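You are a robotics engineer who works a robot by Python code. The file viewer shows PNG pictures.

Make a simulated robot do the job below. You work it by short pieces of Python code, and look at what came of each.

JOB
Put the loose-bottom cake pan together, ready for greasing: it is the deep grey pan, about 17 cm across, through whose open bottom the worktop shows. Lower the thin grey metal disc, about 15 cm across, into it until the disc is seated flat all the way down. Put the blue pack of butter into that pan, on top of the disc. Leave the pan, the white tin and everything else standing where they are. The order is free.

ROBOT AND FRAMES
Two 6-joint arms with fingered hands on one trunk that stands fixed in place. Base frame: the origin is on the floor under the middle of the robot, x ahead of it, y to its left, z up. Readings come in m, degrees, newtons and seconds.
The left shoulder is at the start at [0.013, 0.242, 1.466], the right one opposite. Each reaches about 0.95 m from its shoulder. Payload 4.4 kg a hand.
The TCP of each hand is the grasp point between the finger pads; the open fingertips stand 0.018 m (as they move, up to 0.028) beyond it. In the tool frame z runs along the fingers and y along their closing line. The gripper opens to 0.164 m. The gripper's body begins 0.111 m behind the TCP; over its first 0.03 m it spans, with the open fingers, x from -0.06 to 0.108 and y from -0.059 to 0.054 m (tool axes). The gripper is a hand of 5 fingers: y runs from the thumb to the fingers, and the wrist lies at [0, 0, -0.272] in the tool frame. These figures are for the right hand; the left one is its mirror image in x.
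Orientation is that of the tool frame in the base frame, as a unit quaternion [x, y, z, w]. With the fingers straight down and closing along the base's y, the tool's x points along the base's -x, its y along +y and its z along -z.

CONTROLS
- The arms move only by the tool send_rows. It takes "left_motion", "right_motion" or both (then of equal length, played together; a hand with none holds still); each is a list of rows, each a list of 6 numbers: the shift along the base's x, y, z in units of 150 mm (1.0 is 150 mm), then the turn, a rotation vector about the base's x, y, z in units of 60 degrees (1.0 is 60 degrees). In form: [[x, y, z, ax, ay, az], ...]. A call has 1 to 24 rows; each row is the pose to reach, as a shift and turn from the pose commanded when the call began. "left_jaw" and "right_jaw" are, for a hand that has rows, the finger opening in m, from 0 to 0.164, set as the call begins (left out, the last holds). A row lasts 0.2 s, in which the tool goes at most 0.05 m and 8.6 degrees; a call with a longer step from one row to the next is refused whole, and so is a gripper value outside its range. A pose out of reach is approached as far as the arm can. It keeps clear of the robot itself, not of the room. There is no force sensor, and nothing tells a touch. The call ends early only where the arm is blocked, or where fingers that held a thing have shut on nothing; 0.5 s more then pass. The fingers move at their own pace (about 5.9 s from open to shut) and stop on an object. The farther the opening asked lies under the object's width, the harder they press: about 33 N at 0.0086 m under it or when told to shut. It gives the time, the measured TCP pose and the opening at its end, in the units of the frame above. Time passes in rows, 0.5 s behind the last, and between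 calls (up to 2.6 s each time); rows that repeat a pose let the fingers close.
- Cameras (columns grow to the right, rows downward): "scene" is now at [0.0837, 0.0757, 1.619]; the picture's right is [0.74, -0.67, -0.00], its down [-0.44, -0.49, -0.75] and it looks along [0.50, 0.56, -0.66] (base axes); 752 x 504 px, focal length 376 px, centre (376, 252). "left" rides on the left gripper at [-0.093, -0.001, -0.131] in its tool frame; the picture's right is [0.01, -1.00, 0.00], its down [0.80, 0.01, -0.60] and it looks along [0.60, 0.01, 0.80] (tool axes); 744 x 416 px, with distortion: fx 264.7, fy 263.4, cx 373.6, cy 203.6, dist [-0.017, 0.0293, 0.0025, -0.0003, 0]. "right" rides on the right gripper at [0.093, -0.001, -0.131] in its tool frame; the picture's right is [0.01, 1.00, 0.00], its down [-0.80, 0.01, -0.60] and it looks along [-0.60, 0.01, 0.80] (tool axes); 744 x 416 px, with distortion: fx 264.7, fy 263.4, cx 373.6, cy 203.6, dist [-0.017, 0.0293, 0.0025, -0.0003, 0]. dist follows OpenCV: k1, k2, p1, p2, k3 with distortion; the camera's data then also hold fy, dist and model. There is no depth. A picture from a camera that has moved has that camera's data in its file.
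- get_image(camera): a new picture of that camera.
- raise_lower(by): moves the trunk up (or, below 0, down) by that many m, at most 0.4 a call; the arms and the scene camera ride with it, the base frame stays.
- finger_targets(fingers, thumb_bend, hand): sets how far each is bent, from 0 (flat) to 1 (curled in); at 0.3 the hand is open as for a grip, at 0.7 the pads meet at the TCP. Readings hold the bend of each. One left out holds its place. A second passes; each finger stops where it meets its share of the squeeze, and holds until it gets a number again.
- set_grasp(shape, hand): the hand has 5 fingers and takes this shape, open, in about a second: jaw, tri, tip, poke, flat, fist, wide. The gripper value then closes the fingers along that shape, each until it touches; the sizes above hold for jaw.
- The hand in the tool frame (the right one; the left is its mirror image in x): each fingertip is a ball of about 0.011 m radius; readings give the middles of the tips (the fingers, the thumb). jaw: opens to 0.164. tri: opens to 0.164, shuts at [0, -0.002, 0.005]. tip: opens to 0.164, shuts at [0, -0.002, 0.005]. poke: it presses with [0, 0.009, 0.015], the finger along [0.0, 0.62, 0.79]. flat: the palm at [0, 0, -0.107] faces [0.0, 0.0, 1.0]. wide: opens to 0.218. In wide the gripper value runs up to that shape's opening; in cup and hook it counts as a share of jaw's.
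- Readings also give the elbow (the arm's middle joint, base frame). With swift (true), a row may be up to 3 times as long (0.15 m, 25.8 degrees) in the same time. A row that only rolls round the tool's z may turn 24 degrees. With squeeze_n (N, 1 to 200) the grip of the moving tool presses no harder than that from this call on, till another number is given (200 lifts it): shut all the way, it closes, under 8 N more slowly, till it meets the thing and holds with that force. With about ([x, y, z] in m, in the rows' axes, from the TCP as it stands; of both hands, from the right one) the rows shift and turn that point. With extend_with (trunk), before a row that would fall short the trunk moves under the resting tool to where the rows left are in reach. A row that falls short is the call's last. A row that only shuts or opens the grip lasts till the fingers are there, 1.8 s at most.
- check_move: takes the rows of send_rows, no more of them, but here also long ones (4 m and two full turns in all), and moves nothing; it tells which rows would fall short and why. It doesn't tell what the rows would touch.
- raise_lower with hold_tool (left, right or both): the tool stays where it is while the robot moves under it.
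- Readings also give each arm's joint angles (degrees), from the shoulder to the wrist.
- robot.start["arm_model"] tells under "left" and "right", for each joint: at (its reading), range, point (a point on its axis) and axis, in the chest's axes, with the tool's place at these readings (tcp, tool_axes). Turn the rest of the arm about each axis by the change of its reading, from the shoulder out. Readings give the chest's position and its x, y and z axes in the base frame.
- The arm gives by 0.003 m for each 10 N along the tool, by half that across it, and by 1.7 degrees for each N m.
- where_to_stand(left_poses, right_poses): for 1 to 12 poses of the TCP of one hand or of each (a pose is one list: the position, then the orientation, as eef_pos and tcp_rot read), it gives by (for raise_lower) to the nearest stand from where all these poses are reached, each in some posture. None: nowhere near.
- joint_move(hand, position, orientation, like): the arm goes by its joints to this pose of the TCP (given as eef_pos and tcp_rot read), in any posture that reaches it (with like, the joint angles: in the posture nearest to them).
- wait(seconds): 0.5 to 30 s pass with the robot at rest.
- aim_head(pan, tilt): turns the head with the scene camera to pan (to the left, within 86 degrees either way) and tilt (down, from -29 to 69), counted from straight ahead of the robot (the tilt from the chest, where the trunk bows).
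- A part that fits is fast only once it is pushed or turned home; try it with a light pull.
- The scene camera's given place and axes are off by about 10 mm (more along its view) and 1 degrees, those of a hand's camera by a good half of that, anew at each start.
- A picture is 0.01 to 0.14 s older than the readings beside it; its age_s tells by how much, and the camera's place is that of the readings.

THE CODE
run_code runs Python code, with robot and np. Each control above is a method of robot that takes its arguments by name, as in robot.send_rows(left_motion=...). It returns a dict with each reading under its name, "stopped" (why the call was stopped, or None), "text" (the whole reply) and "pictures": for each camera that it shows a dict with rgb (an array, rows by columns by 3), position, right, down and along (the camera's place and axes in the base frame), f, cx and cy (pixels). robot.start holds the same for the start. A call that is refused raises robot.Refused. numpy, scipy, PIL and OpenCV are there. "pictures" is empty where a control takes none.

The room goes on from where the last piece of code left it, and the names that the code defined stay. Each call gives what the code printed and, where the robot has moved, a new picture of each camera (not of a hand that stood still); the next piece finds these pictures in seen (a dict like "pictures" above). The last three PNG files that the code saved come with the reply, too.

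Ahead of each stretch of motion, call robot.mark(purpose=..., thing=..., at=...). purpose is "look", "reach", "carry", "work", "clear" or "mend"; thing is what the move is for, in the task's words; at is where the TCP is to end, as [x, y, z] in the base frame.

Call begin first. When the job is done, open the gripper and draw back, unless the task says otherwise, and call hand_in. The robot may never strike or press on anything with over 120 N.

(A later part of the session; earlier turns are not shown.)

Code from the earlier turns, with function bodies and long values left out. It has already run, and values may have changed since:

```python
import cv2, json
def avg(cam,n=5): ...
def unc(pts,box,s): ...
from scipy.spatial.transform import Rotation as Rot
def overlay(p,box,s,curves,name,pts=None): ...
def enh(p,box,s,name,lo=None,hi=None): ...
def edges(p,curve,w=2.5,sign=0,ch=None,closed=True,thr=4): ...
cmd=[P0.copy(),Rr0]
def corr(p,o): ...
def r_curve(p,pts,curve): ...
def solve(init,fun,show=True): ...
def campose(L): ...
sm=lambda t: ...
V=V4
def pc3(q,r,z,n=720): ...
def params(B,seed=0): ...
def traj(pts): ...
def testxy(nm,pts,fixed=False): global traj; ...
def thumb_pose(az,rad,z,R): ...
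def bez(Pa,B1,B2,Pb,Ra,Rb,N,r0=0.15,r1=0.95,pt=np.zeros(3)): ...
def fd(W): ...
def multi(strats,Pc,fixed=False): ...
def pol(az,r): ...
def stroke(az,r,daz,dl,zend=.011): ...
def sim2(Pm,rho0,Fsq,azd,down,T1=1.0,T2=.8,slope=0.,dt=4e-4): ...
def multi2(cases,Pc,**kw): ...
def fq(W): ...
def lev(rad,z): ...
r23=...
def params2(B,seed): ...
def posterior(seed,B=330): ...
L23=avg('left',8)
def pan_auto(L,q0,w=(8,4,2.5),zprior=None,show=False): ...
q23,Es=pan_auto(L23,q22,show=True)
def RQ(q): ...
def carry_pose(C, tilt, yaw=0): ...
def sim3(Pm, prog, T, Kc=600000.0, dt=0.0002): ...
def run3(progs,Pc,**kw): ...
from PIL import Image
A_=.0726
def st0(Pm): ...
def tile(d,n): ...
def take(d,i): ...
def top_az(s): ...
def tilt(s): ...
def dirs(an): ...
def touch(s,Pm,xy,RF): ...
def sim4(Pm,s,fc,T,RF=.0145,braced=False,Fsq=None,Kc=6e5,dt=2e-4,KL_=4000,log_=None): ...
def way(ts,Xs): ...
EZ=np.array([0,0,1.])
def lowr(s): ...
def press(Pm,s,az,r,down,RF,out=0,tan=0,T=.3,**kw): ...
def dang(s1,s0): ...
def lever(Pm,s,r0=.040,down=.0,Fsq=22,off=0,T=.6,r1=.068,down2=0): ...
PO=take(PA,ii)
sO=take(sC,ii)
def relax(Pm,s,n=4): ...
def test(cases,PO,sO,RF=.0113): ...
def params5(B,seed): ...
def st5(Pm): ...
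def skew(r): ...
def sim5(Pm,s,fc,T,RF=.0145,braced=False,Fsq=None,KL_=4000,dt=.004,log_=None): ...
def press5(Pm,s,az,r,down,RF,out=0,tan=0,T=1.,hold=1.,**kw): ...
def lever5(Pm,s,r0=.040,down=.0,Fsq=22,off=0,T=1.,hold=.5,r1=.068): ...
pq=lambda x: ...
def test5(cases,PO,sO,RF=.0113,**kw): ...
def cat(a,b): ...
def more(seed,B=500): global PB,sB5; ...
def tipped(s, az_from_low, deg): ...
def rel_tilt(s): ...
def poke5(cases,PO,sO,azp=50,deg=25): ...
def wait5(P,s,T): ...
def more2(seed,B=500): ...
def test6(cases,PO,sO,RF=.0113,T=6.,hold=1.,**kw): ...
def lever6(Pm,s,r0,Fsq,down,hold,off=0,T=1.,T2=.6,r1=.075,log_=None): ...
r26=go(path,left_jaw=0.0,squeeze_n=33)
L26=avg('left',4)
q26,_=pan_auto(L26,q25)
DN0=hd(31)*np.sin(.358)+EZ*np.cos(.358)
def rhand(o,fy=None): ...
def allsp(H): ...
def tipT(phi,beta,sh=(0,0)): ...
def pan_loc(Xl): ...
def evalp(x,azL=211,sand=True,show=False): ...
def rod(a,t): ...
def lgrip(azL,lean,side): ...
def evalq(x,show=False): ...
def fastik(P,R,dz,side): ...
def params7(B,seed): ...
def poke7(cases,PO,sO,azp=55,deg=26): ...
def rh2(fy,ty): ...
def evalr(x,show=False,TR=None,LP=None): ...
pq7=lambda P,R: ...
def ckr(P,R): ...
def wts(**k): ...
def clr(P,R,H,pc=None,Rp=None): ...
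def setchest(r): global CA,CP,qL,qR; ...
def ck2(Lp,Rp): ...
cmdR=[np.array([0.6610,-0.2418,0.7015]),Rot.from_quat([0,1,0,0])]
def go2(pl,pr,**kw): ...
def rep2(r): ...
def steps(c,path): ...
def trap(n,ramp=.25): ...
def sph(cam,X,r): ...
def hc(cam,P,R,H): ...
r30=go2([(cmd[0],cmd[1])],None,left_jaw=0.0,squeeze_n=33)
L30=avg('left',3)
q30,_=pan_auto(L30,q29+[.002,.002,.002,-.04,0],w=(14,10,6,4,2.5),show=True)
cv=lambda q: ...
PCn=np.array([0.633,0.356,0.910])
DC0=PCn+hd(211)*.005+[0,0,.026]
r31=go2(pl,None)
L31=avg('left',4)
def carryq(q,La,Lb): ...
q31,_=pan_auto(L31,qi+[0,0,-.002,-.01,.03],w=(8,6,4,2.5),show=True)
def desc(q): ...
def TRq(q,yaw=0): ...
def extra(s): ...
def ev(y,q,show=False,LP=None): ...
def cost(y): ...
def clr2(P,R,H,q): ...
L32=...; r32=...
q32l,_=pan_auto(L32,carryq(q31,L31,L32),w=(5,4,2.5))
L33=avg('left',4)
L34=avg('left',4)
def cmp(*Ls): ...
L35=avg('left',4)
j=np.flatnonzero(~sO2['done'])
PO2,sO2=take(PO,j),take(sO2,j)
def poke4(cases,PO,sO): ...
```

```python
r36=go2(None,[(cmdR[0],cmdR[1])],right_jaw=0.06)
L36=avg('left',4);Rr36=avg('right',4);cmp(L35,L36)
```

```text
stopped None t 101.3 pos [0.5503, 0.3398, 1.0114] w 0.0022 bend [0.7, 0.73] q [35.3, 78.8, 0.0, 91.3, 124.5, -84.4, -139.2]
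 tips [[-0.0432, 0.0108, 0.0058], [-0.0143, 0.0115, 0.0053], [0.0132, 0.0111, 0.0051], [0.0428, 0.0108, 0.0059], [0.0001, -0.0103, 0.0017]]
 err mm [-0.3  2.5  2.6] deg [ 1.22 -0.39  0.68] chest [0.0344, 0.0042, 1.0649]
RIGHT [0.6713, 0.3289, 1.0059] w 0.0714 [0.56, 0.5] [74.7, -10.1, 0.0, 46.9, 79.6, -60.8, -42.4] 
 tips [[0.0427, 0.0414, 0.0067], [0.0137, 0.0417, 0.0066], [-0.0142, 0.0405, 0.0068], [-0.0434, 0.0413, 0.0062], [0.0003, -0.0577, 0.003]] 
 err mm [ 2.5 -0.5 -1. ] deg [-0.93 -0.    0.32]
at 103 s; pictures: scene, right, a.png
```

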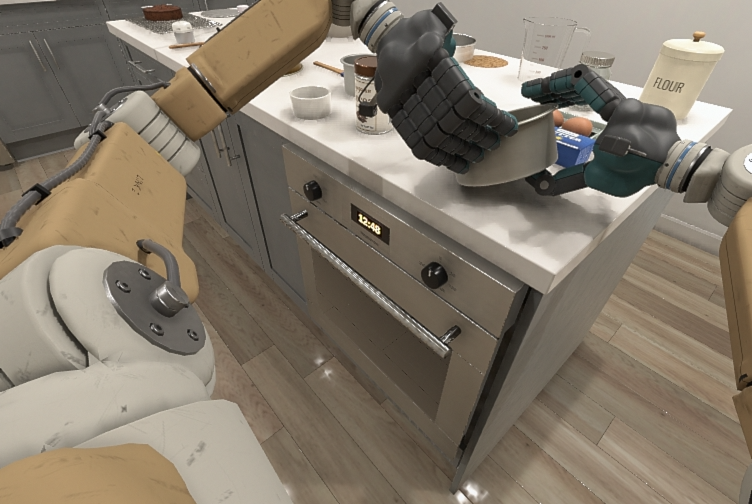

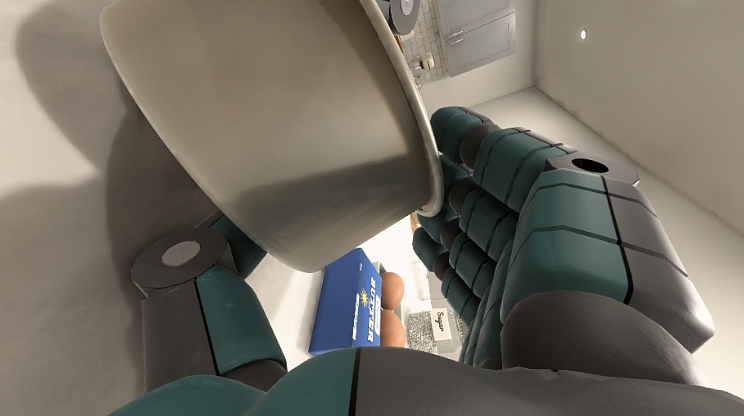

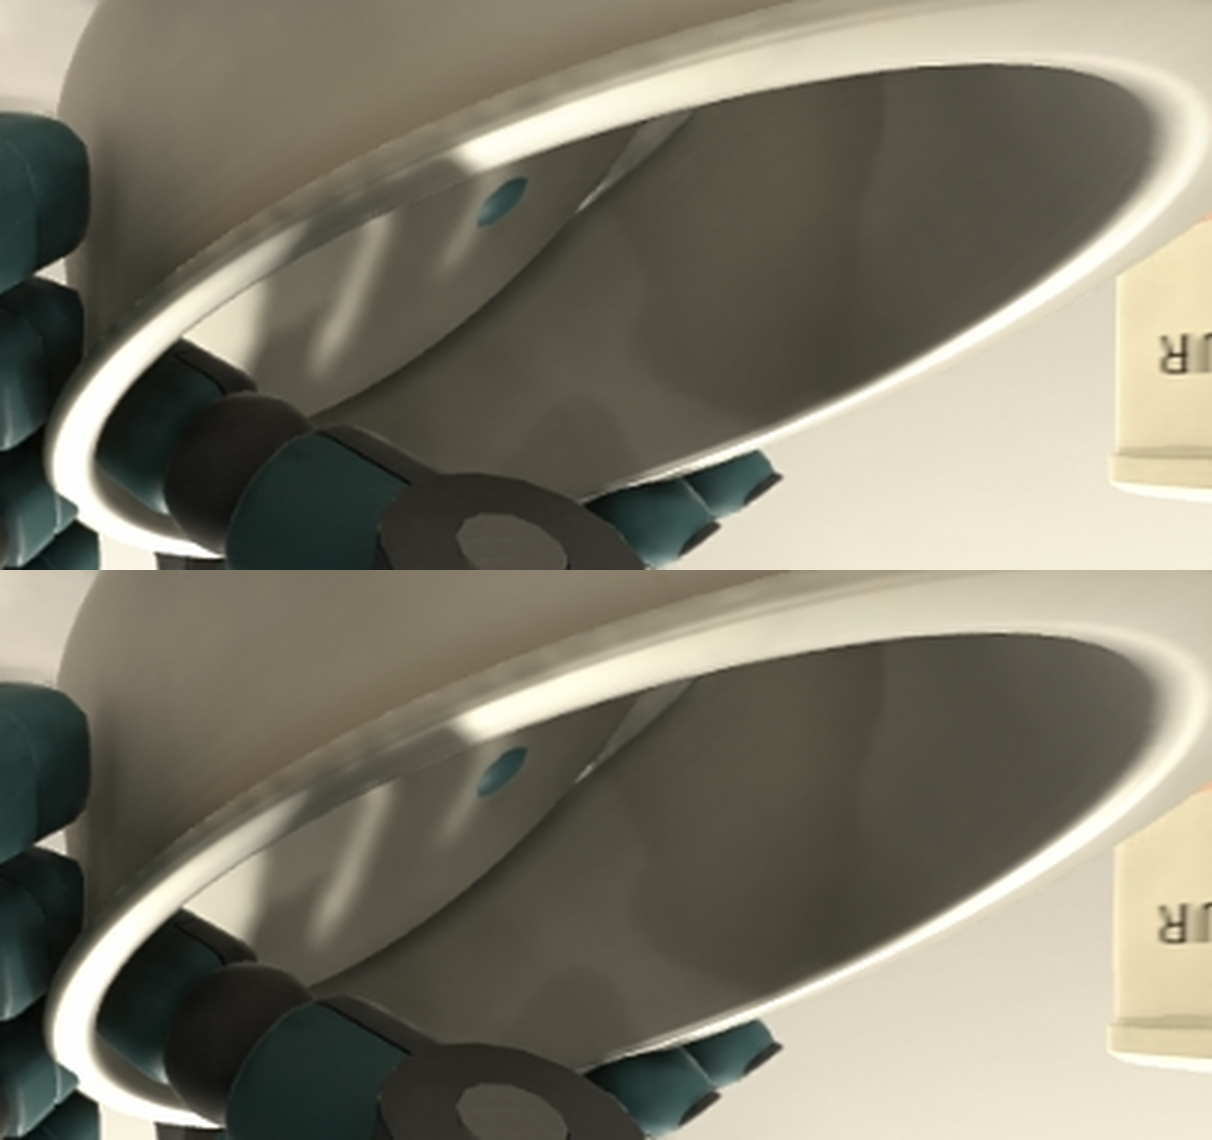

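```python
q36l,_=pan_auto(L36,q32l,w=(5,4,2.5));desc(q36l)
for nm,L_,q_,r_ in [('23',L23,q23,r23),('26',L26,q26,r26),('30',L30,q30,r30),('31',L31,q31,r31),('32',L32,q32l,r32),('36',L36,q36l,r36)]:
    P,R=campose(L_);Xl=Rot.from_rotvec([q_[3],q_[4],0]).inv().apply(P+R.apply(np.array(r_['left_fingertips']))-q_[:3]);t=Xl[4]
    print(nm,'thumb az %.0f r %.4f z %.4f  dist to disc %.4f'%(np.degrees(np.arctan2(t[1],t[0]))%360,np.hypot(*t[:2]),t[2],(t+PCn-DC0)@DN0),'fingers r',np.hypot(Xl[:4,0],Xl[:4,1]).round(4),'z',Xl[:4,2].round(4))
enh(L36,(345,120,525,255),8,'a.png',20,170)
```

```text
centre [0.6215 0.3326 0.9443] tip 24.9 toward 92, lowest z 0.9119
23 thumb az 213 r 0.0635 z 0.0650  dist to disc 0.0160 fingers r [0.0951 0.0857 0.0851 0.0937] z [0.0584 0.0572 0.0583 0.0575]
26 thumb az 212 r 0.0637 z 0.0644  dist to disc 0.0154 fingers r [0.0957 0.085  0.084  0.0934] z [0.056  0.0554 0.0552 0.0543]
30 thumb az 195 r 0.0629 z 0.0642  dist to disc 0.0164 fingers r [0.0944 0.0874 0.0874 0.0963] z [0.0392 0.051  0.0631 0.0752]
31 thumb az 197 r 0.0618 z 0.0642  dist to disc 0.0165 fingers r [0.0885 0.0841 0.0858 0.095 ] z [0.0365 0.0504 0.0636 0.0768]
32 thumb az 197 r 0.0627 z 0.0643  dist to disc 0.0163 fingers r [0.0896 0.0852 0.0867 0.0955] z [0.0365 0.0506 0.0638 0.0772]
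36 thumb az 199 r 0.0631 z 0.0632  dist to disc 0.0150 fingers r [0.0883 0.0841 0.0859 0.095 ] z [0.0361 0.0504 0.064  0.0777]
at 103 s; pictures: a.png
```

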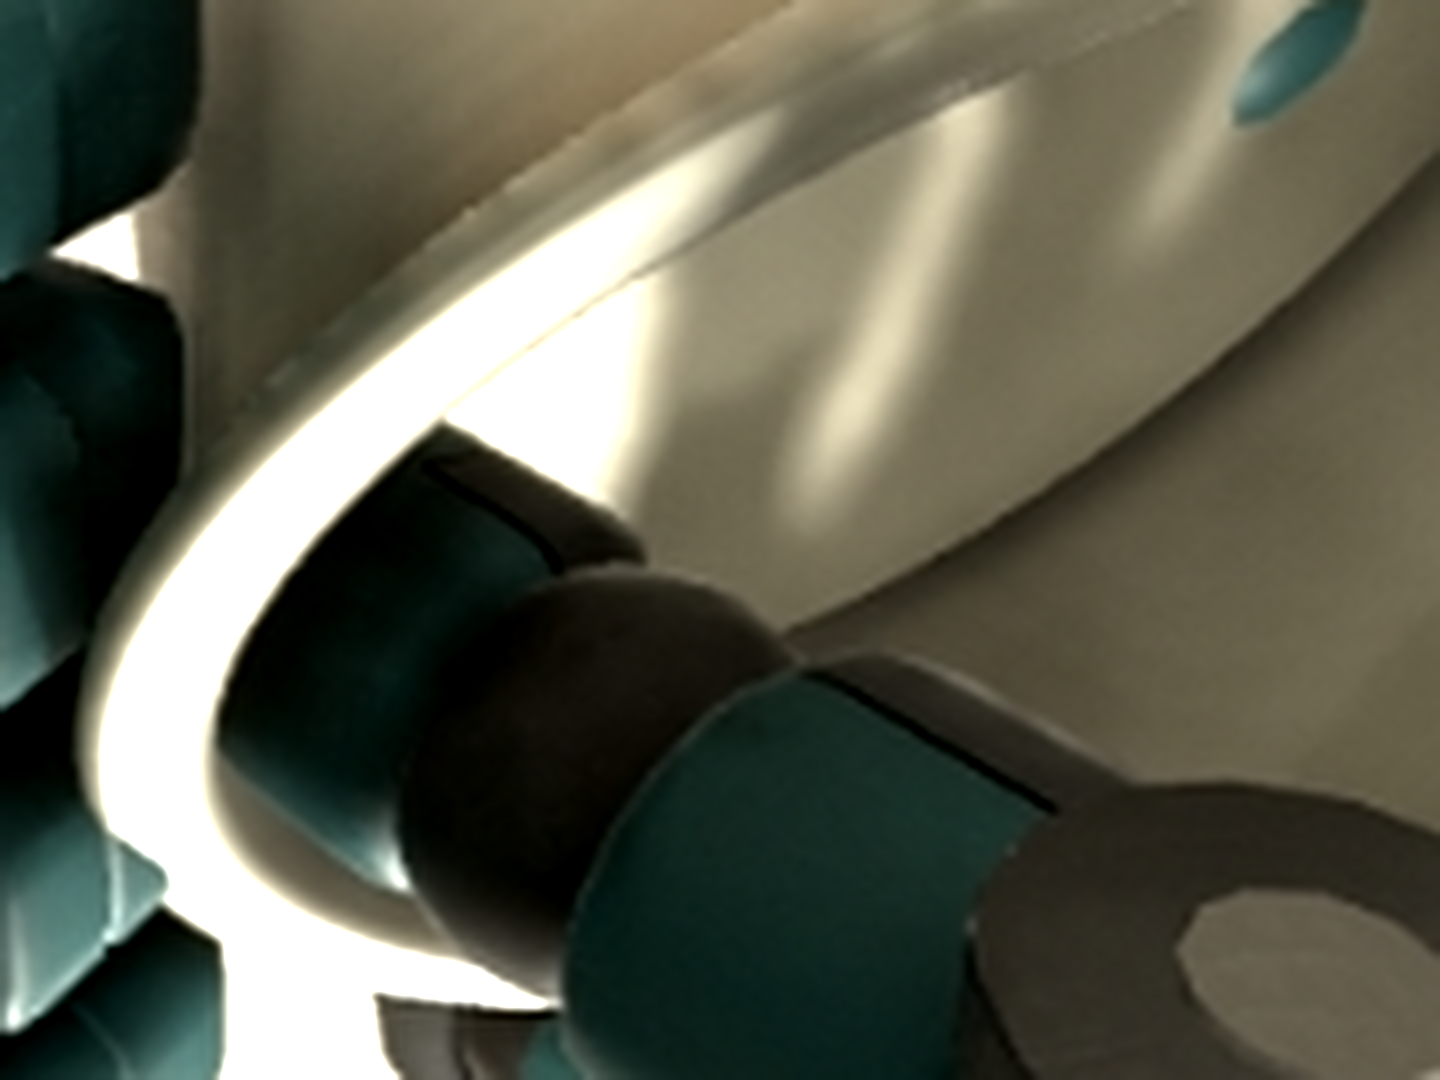

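```python
axp=Rot.from_rotvec([q36l[3],q36l[4],0]).apply(EZ)
pl=[(cmd[0]+axp*.005*s,cmd[1]) for s in (0.02,.1,.4,.8,1)]
robot.mark(purpose='mend',thing='thin grey metal disc',at=pl[-1][0].tolist())
r37=go2(pl,None,left_jaw=0.0,squeeze_n=5)
L37=avg('left',4);Rr37=avg('right',4);cmp(L36,L37)
q37l,_=pan_auto(L37,q36l,w=(8,5,4,2.5));desc(q37l)
def lth(L_,q_,r_):
    P,R=campose(L_);Xl=Rot.from_rotvec([q_[3],q_[4],0]).inv().apply(P+R.apply(np.array(r_['left_fingertips']))-q_[:3]);t=Xl[4]
    print('thumb az %.0f r %.4f z %.4f  dist to disc %.4f'%(np.degrees(np.arctan2(t[1],t[0]))%360,np.hypot(*t[:2]),t[2],(t+PCn-DC0)@DN0),'fingers r',np.hypot(Xl[:4,0],Xl[:4,1]).round(4),'z',Xl[:4,2].round(4))
lth(L37,q37l,r37)
```

```text
stopped None t 104.4 pos [0.5512, 0.339, 1.0147] w 0.0006 bend [0.7, 0.7] q [36.0, 78.2, 0.0, 90.2, 125.1, -85.3, -139.0]
 tips [[-0.0425, 0.0124, 0.0059], [-0.0143, 0.0115, 0.0053], [0.0139, 0.0117, 0.0067], [0.0428, 0.0108, 0.0059], [0.0003, -0.0135, 0.0024]]
 err mm [ 0.7 -0.4  1.3] deg [0.24 0.18 0.31] chest [0.0348, 0.0049, 1.0648]
RIGHT [0.6717, 0.3301, 1.0055] w 0.0672 [0.55, 0.54] [74.1, -10.5, 0.0, 47.5, 79.9, -60.2, -42.5] 
 tips [[0.0427, 0.0419, 0.0065], [0.0142, 0.0415, 0.007], [-0.0134, 0.0414, 0.0073], [-0.0432, 0.0421, 0.0066], [0.0005, -0.0512, 0.0045]] 
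 err mm [ 2.9  0.7 -1.4] deg [0.01 0.04 0.05]
centre [0.5876 0.3435 0.9512] tip 24.5 toward 77, lowest z 0.9192
thumb az 221 r 0.0377 z 0.0534  dist to disc 0.0144 fingers r [0.0573 0.0569 0.0666 0.0818] z [0.0224 0.0381 0.0519 0.0681]
at 105 s; pictures: scene, right, left, a.png
```

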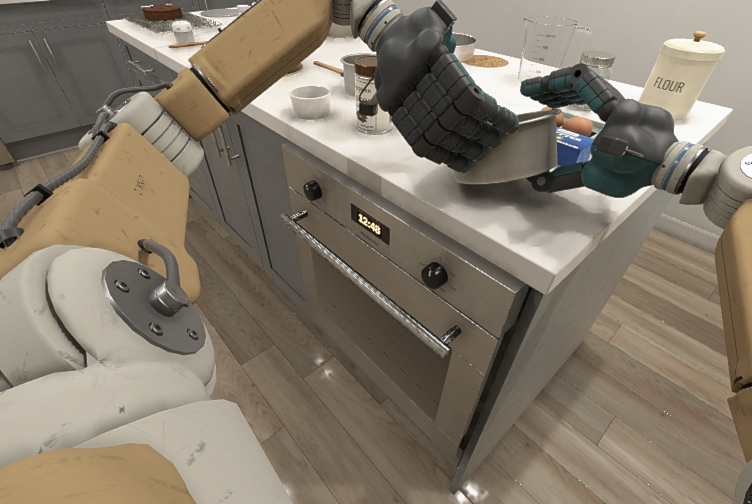

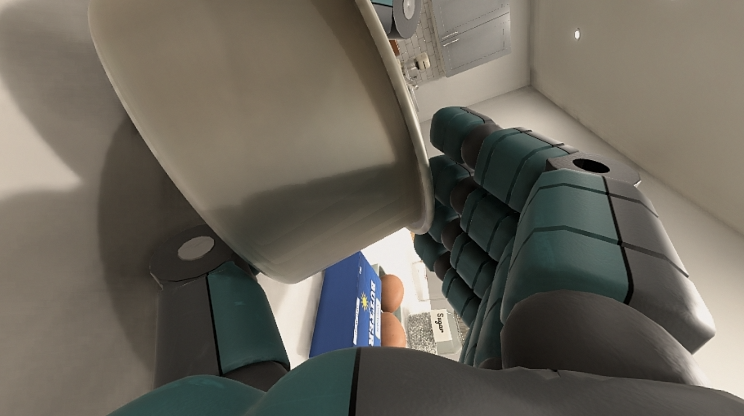

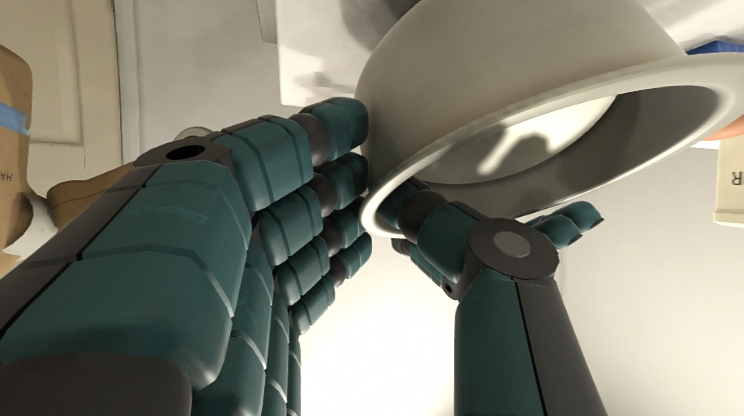

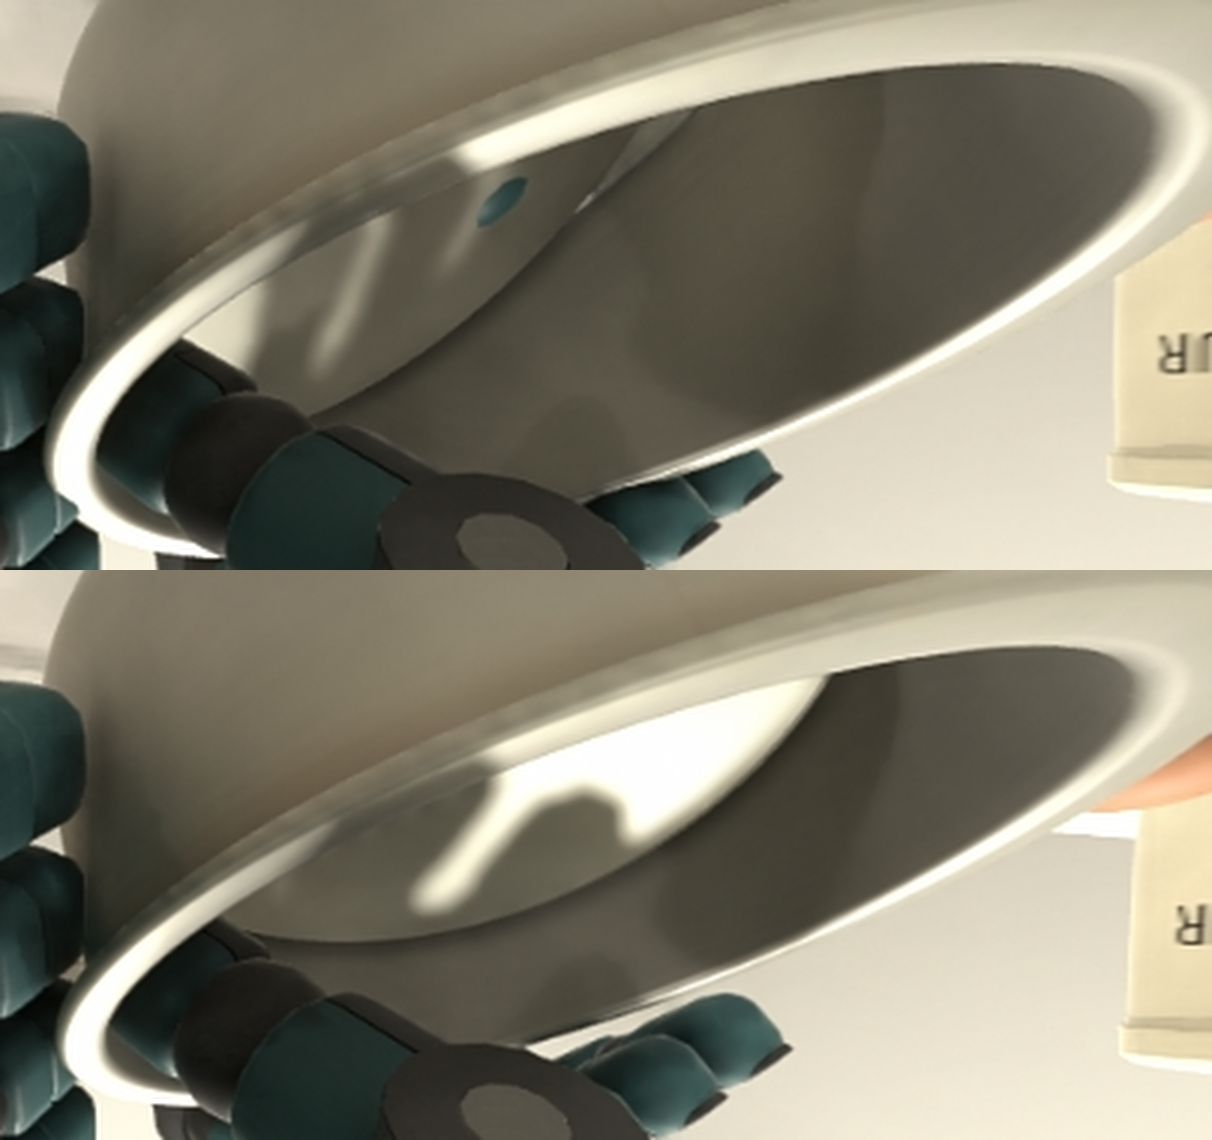

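```python
enh(L37,(340,30,744,255),4,'a.png')
```

```text
at 105 s; pictures: a.png
```

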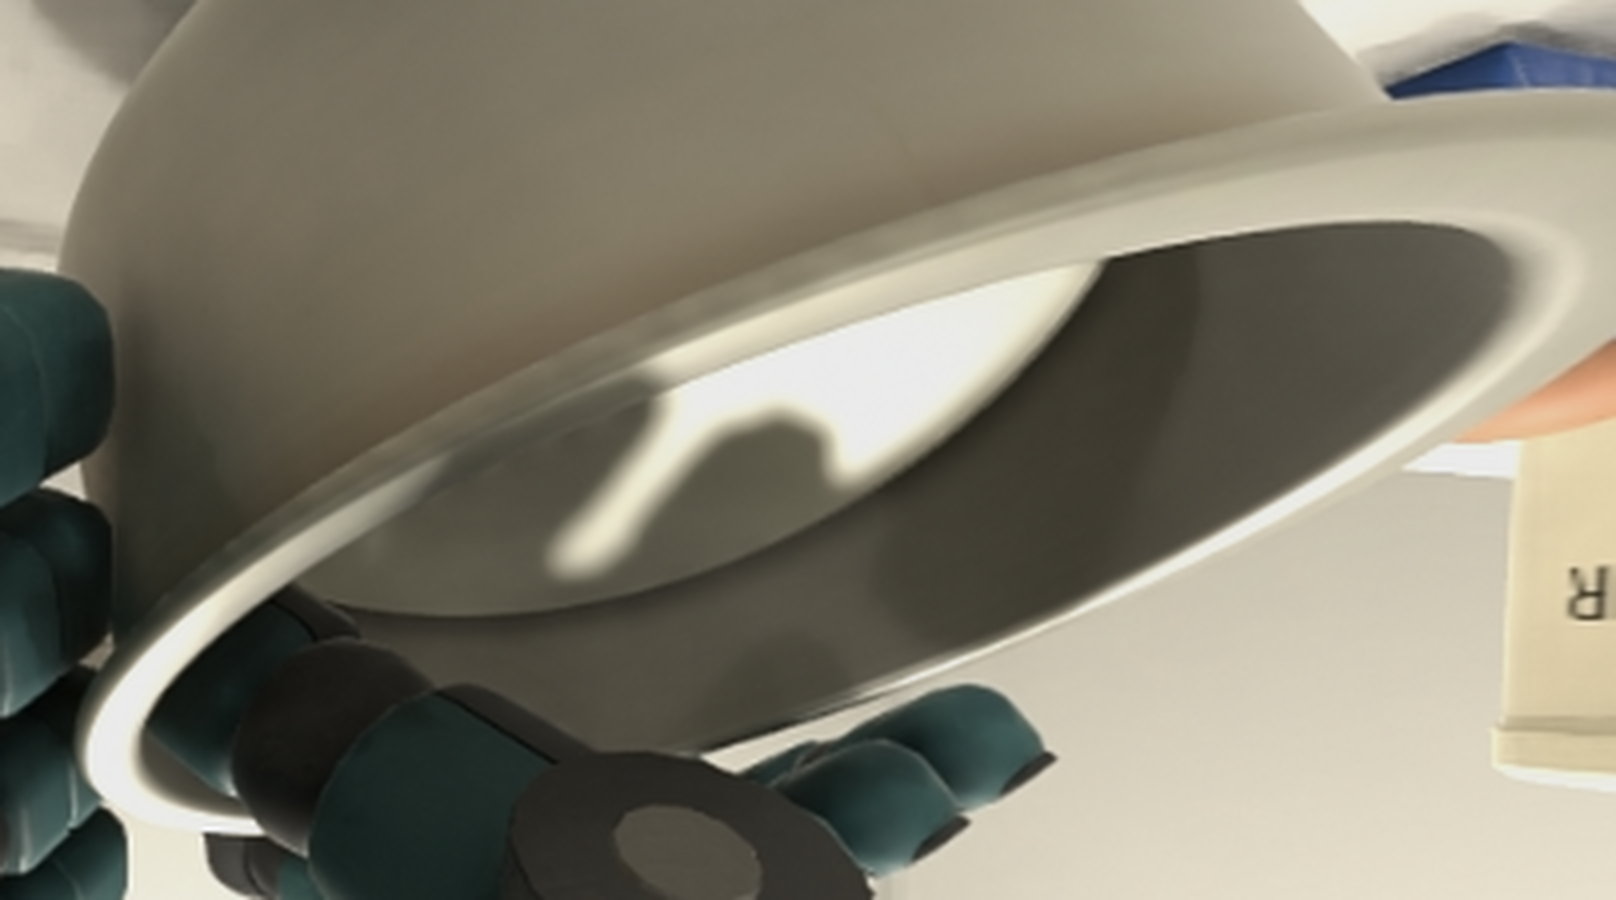

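```python
box=(340,30,744,255);l37=corr(L37,V['l'])
inn=unc([(140,735),(165,690),(220,635),(295,580),(445,485),(665,392),(880,318),(1105,260),(1250,232),(1380,220),(1470,232),(1513,275),(1490,330),(1420,400),(1280,492),(1100,595),(900,680)],box,4)
out=unc([(78,745),(100,665),(180,578),(110,812),(1455,440),(1600,355),(1200,560),(900,695)],box,4)
dsk=unc([(335,603),(400,613),(480,616),(560,609),(640,592),(720,566),(800,531),(880,487),(950,437),(1010,383),(1065,320),(1103,264)],box,4)
q37l=solve({'q':q36l},lambda W:{'i':r_curve(l37,inn,pc3(W['q'],.0777,.0726)),'o':r_curve(l37,out,pc3(W['q'],.0859,.0736)),'z':[(pc3(W['q'],.077,0)[:,2].min()-.912)*500]})['q'];desc(q37l);lth(L37,q37l,r37)
Rq=Rot.from_rotvec([q37l[3],q37l[4],0]);PRm,RRm=np.array(r37['right_eef_pos']),Rot.from_quat(r37['right_tcp_rot'])
tb=Rq.inv().apply(PRm+RRm.apply(np.array(r37['right_fingertips'])[4])-q37l[:3]+[0,0,.0015]);print('thumb in pan',tb.round(4))
tb0=Rot.from_rotvec([q36l[3],q36l[4],0]).inv().apply(np.array(r36['right_eef_pos'])+Rot.from_quat(r36['right_tcp_rot']).apply(np.array(r36['right_fingertips'])[4])-q36l[:3]+[0,0,.0015]);print(tb0.round(4),(tb0+PCn-DC0)@DN0)
dcv=lambda d:q37l[:3]+Rq.apply(pc3(d,A_,0))
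nd_=lambda d:Rot.from_rotvec([d[3],d[4],0]).apply(EZ)
for wt in (0,500):
    d37=solve({'d':[0,0,.022,-.2,-.1]},lambda W:{'e':r_curve(l37,dsk,dcv(W['d'])),'c':W['d'][:2]*300,'t':[((W['d'][:3]-tb)@nd_(W['d'])-.0125)*wt]})['d'];n_d=nd_(d37);Z=pc3(d37,A_,0);lo_=Z[Z[:,2].argmin()]
    print('tilt %.1f toward %.0f low z %.4f r %.4f'%(np.degrees(np.arccos(n_d[2])),np.degrees(np.arctan2(n_d[1],n_d[0])),lo_[2],np.hypot(*lo_[:2])))
overlay(l37,box,4,cv(q37l)+[dcv(d37)],'a.png');print(clr2(PRm,RRm,rh2(.042,-.0512),q37l))
```

```text
q [ 0.6209  0.3309  0.9443 -0.4325  0.0682] +- [0.0007 0.0003 0.0004 0.0047 0.0036]
{'i': 0.87, 'o': 3.55, 'z': 0.19}
centre [0.6209 0.3309 0.9443] tip 25.1 toward 81, lowest z 0.9116
thumb az 196 r 0.0628 z 0.0631  dist to disc 0.0153 fingers r [0.0911 0.0865 0.0891 0.0973] z [0.0334 0.0486 0.0619 0.0777]
thumb in pan [ 0.0296 -0.0047  0.0171]
[ 0.0276 -0.0069  0.0071] -0.008885252583797142
d [ 0.0001  0.      0.0219 -0.054  -0.2676] +- [0.0031 0.0025 0.0015 0.0342 0.0237]
{'e': 0.1, 'c': 0.02, 't': 0.0}
tilt 15.6 toward 169 low z 0.0023 r 0.0699
d [ 0.0002  0.      0.0218 -0.0549 -0.2674] +- [0.0024 0.0025 0.0013 0.0321 0.0236]
{'e': 0.1, 'c': 0.04, 't': 0.05}
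tilt 15.6 toward 168 low z 0.0023 r 0.0697
{'thumb': 2.6, 'thumbT': 18, 'disc': -13.6, 'fing': 6.1, 'fingT': 106, 'body': 33.9, 'bodyT': 29}
at 105 s; pictures: a.png
```

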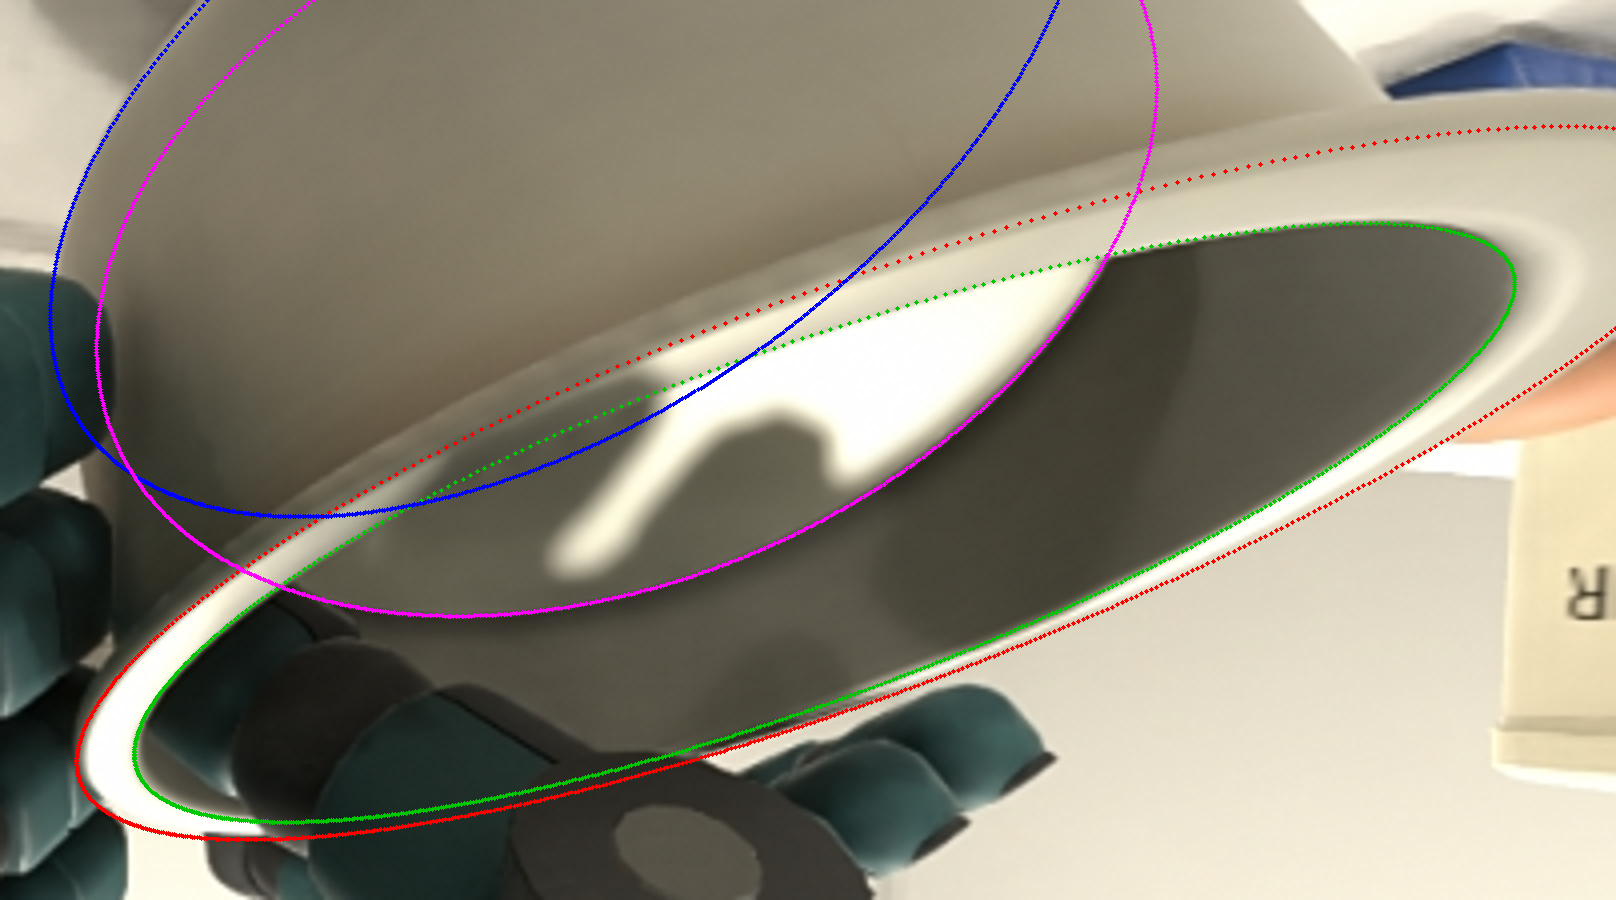

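```python
n=16;pl=[];pr=[]
for i in range(1,n+1):
    s=sm(np.clip((i-5)/11,0,1));b=sm(np.clip((i-2)/6,0,1));u=sm(np.clip((i-12)/4,0,1))
    pr.append((cmdR[0]+[0,-.15*s,-.005*b+.015*u],cmdR[1]));pl.append((cmd[0]-axp*.002*b,cmd[1]))
    print(i,clr2(pr[-1][0]+[.002,0,-.002],cmdR[1],rhand(min(.107,.07+.0056*(i-1))),q37l-[0,0,.0015,0,0]))
```

```text
1 {'thumb': 1.3, 'thumbT': 17, 'disc': -13.9, 'fing': 10.1, 'fingT': 107, 'body': 34.8, 'bodyT': 29}
2 {'thumb': 2.3, 'thumbT': 17, 'disc': -12.7, 'fing': 12.4, 'fingT': 107, 'body': 34.8, 'bodyT': 29}
3 {'thumb': 3.8, 'thumbT': 16, 'disc': -10.1, 'fing': 14.5, 'fingT': 107, 'body': 34.7, 'bodyT': 28}
4 {'thumb': 5.8, 'thumbT': 14, 'disc': -7.0, 'fing': 16.0, 'fingT': 106, 'body': 34.4, 'bodyT': 27}
5 {'thumb': 7.3, 'thumbT': 13, 'disc': -3.8, 'fing': 17.3, 'fingT': 105, 'body': 34.1, 'bodyT': 26}
6 {'thumb': 10.2, 'thumbT': 11, 'disc': 1.4, 'fing': 17.8, 'fingT': 104, 'body': 37.1, 'bodyT': 25}
7 {'thumb': 11.8, 'thumbT': 10, 'disc': 9.9, 'fing': 17.7, 'fingT': 103, 'body': 46.2, 'bodyT': 24}
8 {'thumb': 13.0, 'thumbT': 10, 'disc': 19.7, 'fing': 18.2, 'fingT': 102, 'body': 60.2, 'bodyT': 24}
9 {'thumb': 13.4, 'thumbT': 10, 'disc': 29.7, 'fing': 17.0, 'fingT': 102, 'body': 77.6, 'bodyT': 24}
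10 {'thumb': 16.3, 'thumbT': 10, 'disc': 40.8, 'fing': 22.5, 'fingT': 103, 'body': 97.1, 'bodyT': 31}
11 {'thumb': 24.9, 'thumbT': 10, 'disc': 52.5, 'fing': 32.9, 'fingT': 106, 'body': 117.4, 'bodyT': 44}
12 {'thumb': 36.5, 'thumbT': 10, 'disc': 65.9, 'fing': 47.9, 'fingT': 112, 'body': 137.0, 'bodyT': 59}
13 {'thumb': 48.9, 'thumbT': 14, 'disc': 78.1, 'fing': 64.2, 'fingT': 122, 'body': 154.8, 'bodyT': 75}
14 {'thumb': 59.0, 'thumbT': 19, 'disc': 87.3, 'fing': 79.1, 'fingT': 129, 'body': 169.6, 'bodyT': 90}
15 {'thumb': 66.1, 'thumbT': 25, 'disc': 93.4, 'fing': 89.8, 'fingT': 134, 'body': 179.7, 'bodyT': 101}
16 {'thumb': 68.8, 'thumbT': 27, 'disc': 95.6, 'fing': 93.9, 'fingT': 137, 'body': 183.5, 'bodyT': 105}
at 105 s; pictures: none, as the robot has not moved
```

```python
robot.mark(purpose='mend',thing='thin grey metal disc',at=pr[-1][0].tolist())
r38=go2(pl,pr,left_jaw=0.0,right_jaw=0.107,squeeze_n=33)
L38=avg('left',4);Rr38=avg('right',4);S38=avg('scene',4);cmp(L37,L38)
```

```text
stopped None t 110.3 pos [0.5509, 0.3395, 1.0127] w 0.0005 bend [0.7, 0.71] q [35.8, 78.1, 0.0, 90.1, 125.0, -85.3, -139.3]
 tips [[-0.0429, 0.01, 0.0064], [-0.0141, 0.01, 0.006], [0.0145, 0.0099, 0.0061], [0.0432, 0.0106, 0.0055], [-0.0002, -0.0116, 0.0025]]
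 err mm [0.3 0.9 1.2] deg [0.24 0.18 0.31] chest [0.0367, 0.0038, 1.0645]
RIGHT [0.6681, 0.181, 1.0192] w 0.1089 [0.44, 0.44] [62.6, 2.0, 0.0, 69.3, 84.1, -71.8, -32.1] 
 tips [[0.0437, 0.0645, 0.0072], [0.0144, 0.0646, 0.0068], [-0.0142, 0.0653, 0.0065], [-0.0436, 0.0646, 0.0067], [-0.0004, -0.0676, 0.0036]] 
 err mm [-0.7  1.6  2.3] deg [0.03 0.12 0.13]
at 110 s; pictures: scene, right, a.png
```

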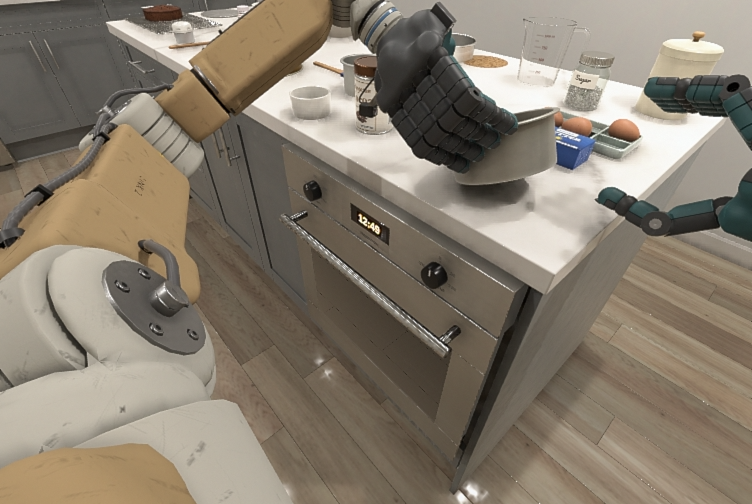

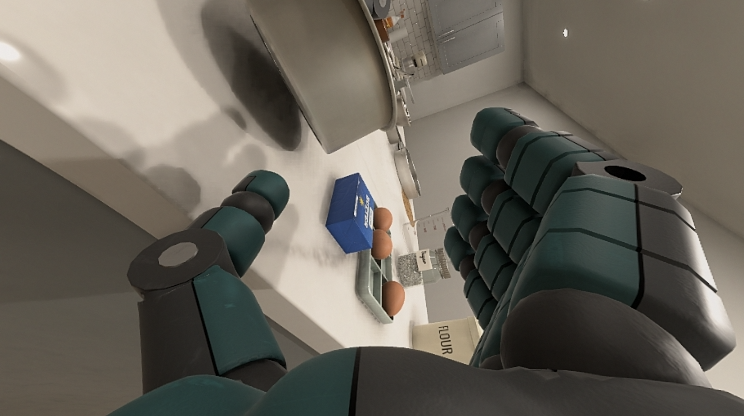

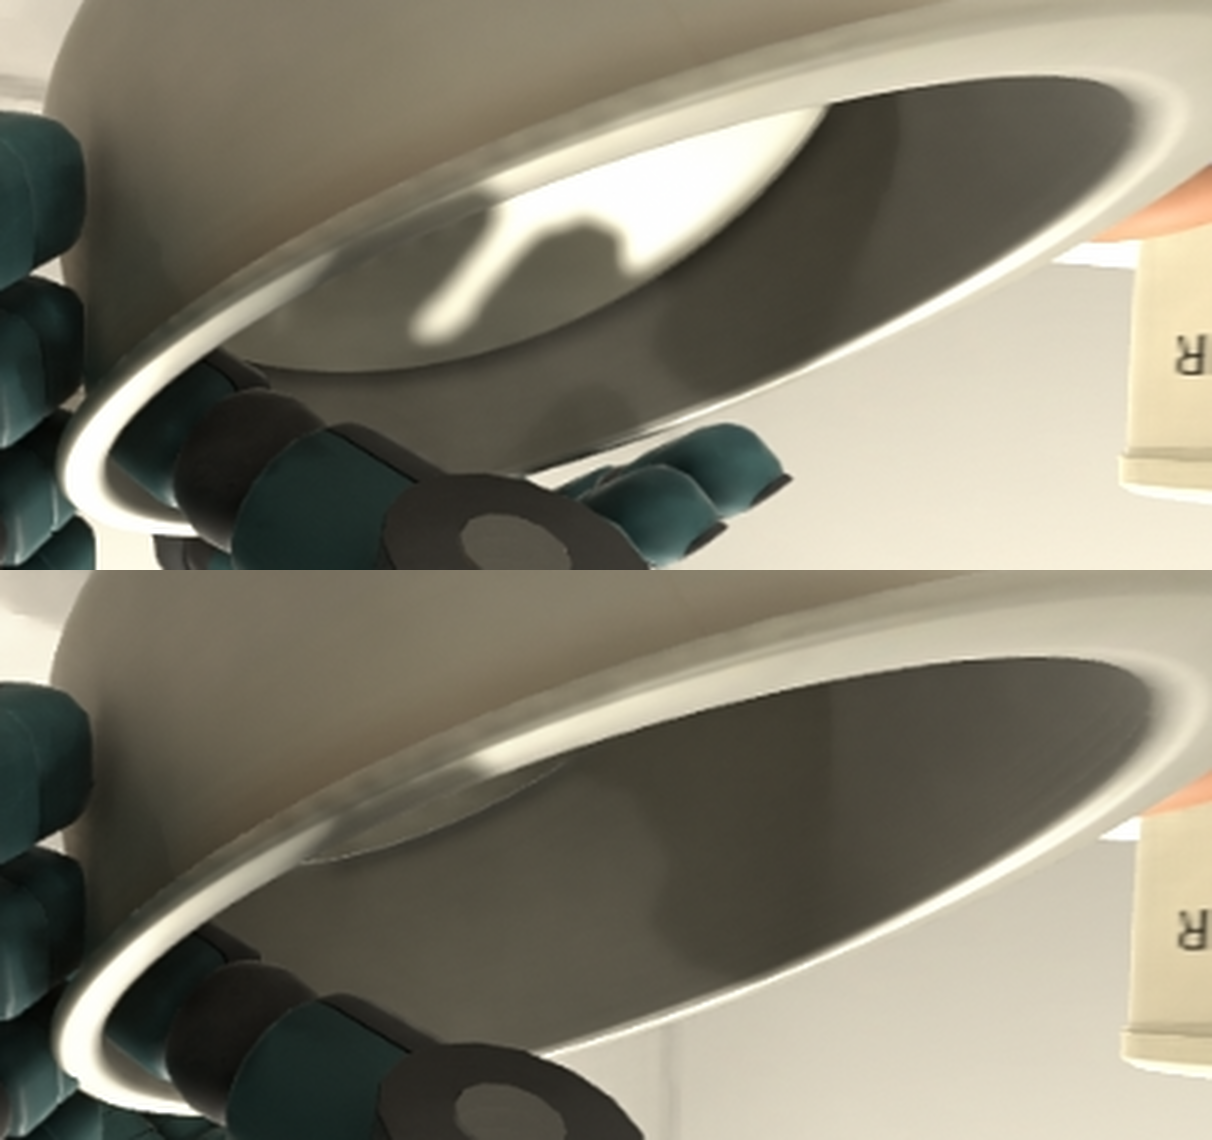

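```python
l38=corr(L38,V['l']);q=q37l.copy()
for ww in (6,4,2.5):
    Ei=edges(l38,pc3(q,.0777,.0726,160),ww,1,thr=5);Ei=Ei[~((Ei[:,0]>385)&(Ei[:,0]<530)&(Ei[:,1]>200))]
    q=solve({'q':q},lambda W:{'i':r_curve(l38,Ei,pc3(W['q'],.0777,.0726)),'z':[(pc3(W['q'],.077,0)[:,2].min()-.912)*300]},show=False)['q']
q38=q;desc(q38);lth(L38,q38,r38)
overlay(l38,(350,70,600,250),6,[pc3(q38,.0777,.0726,200),pc3(q38,A_,.003,150)],'a.png');enh(Rr38,(220,0,420,170),6,'b.png',10,160)
overlay(corr(S38,V['s']),(420,90,600,220),6,cv(q38),'c.png')
```

```text
centre [0.6221 0.3308 0.9455] tip 25.5 toward 85, lowest z 0.9123
thumb az 196 r 0.0643 z 0.0611  dist to disc 0.0129 fingers r [0.0894 0.0849 0.0872 0.0968] z [0.0331 0.0478 0.062  0.0767]
at 110 s; pictures: a.png, b.png, c.png
```

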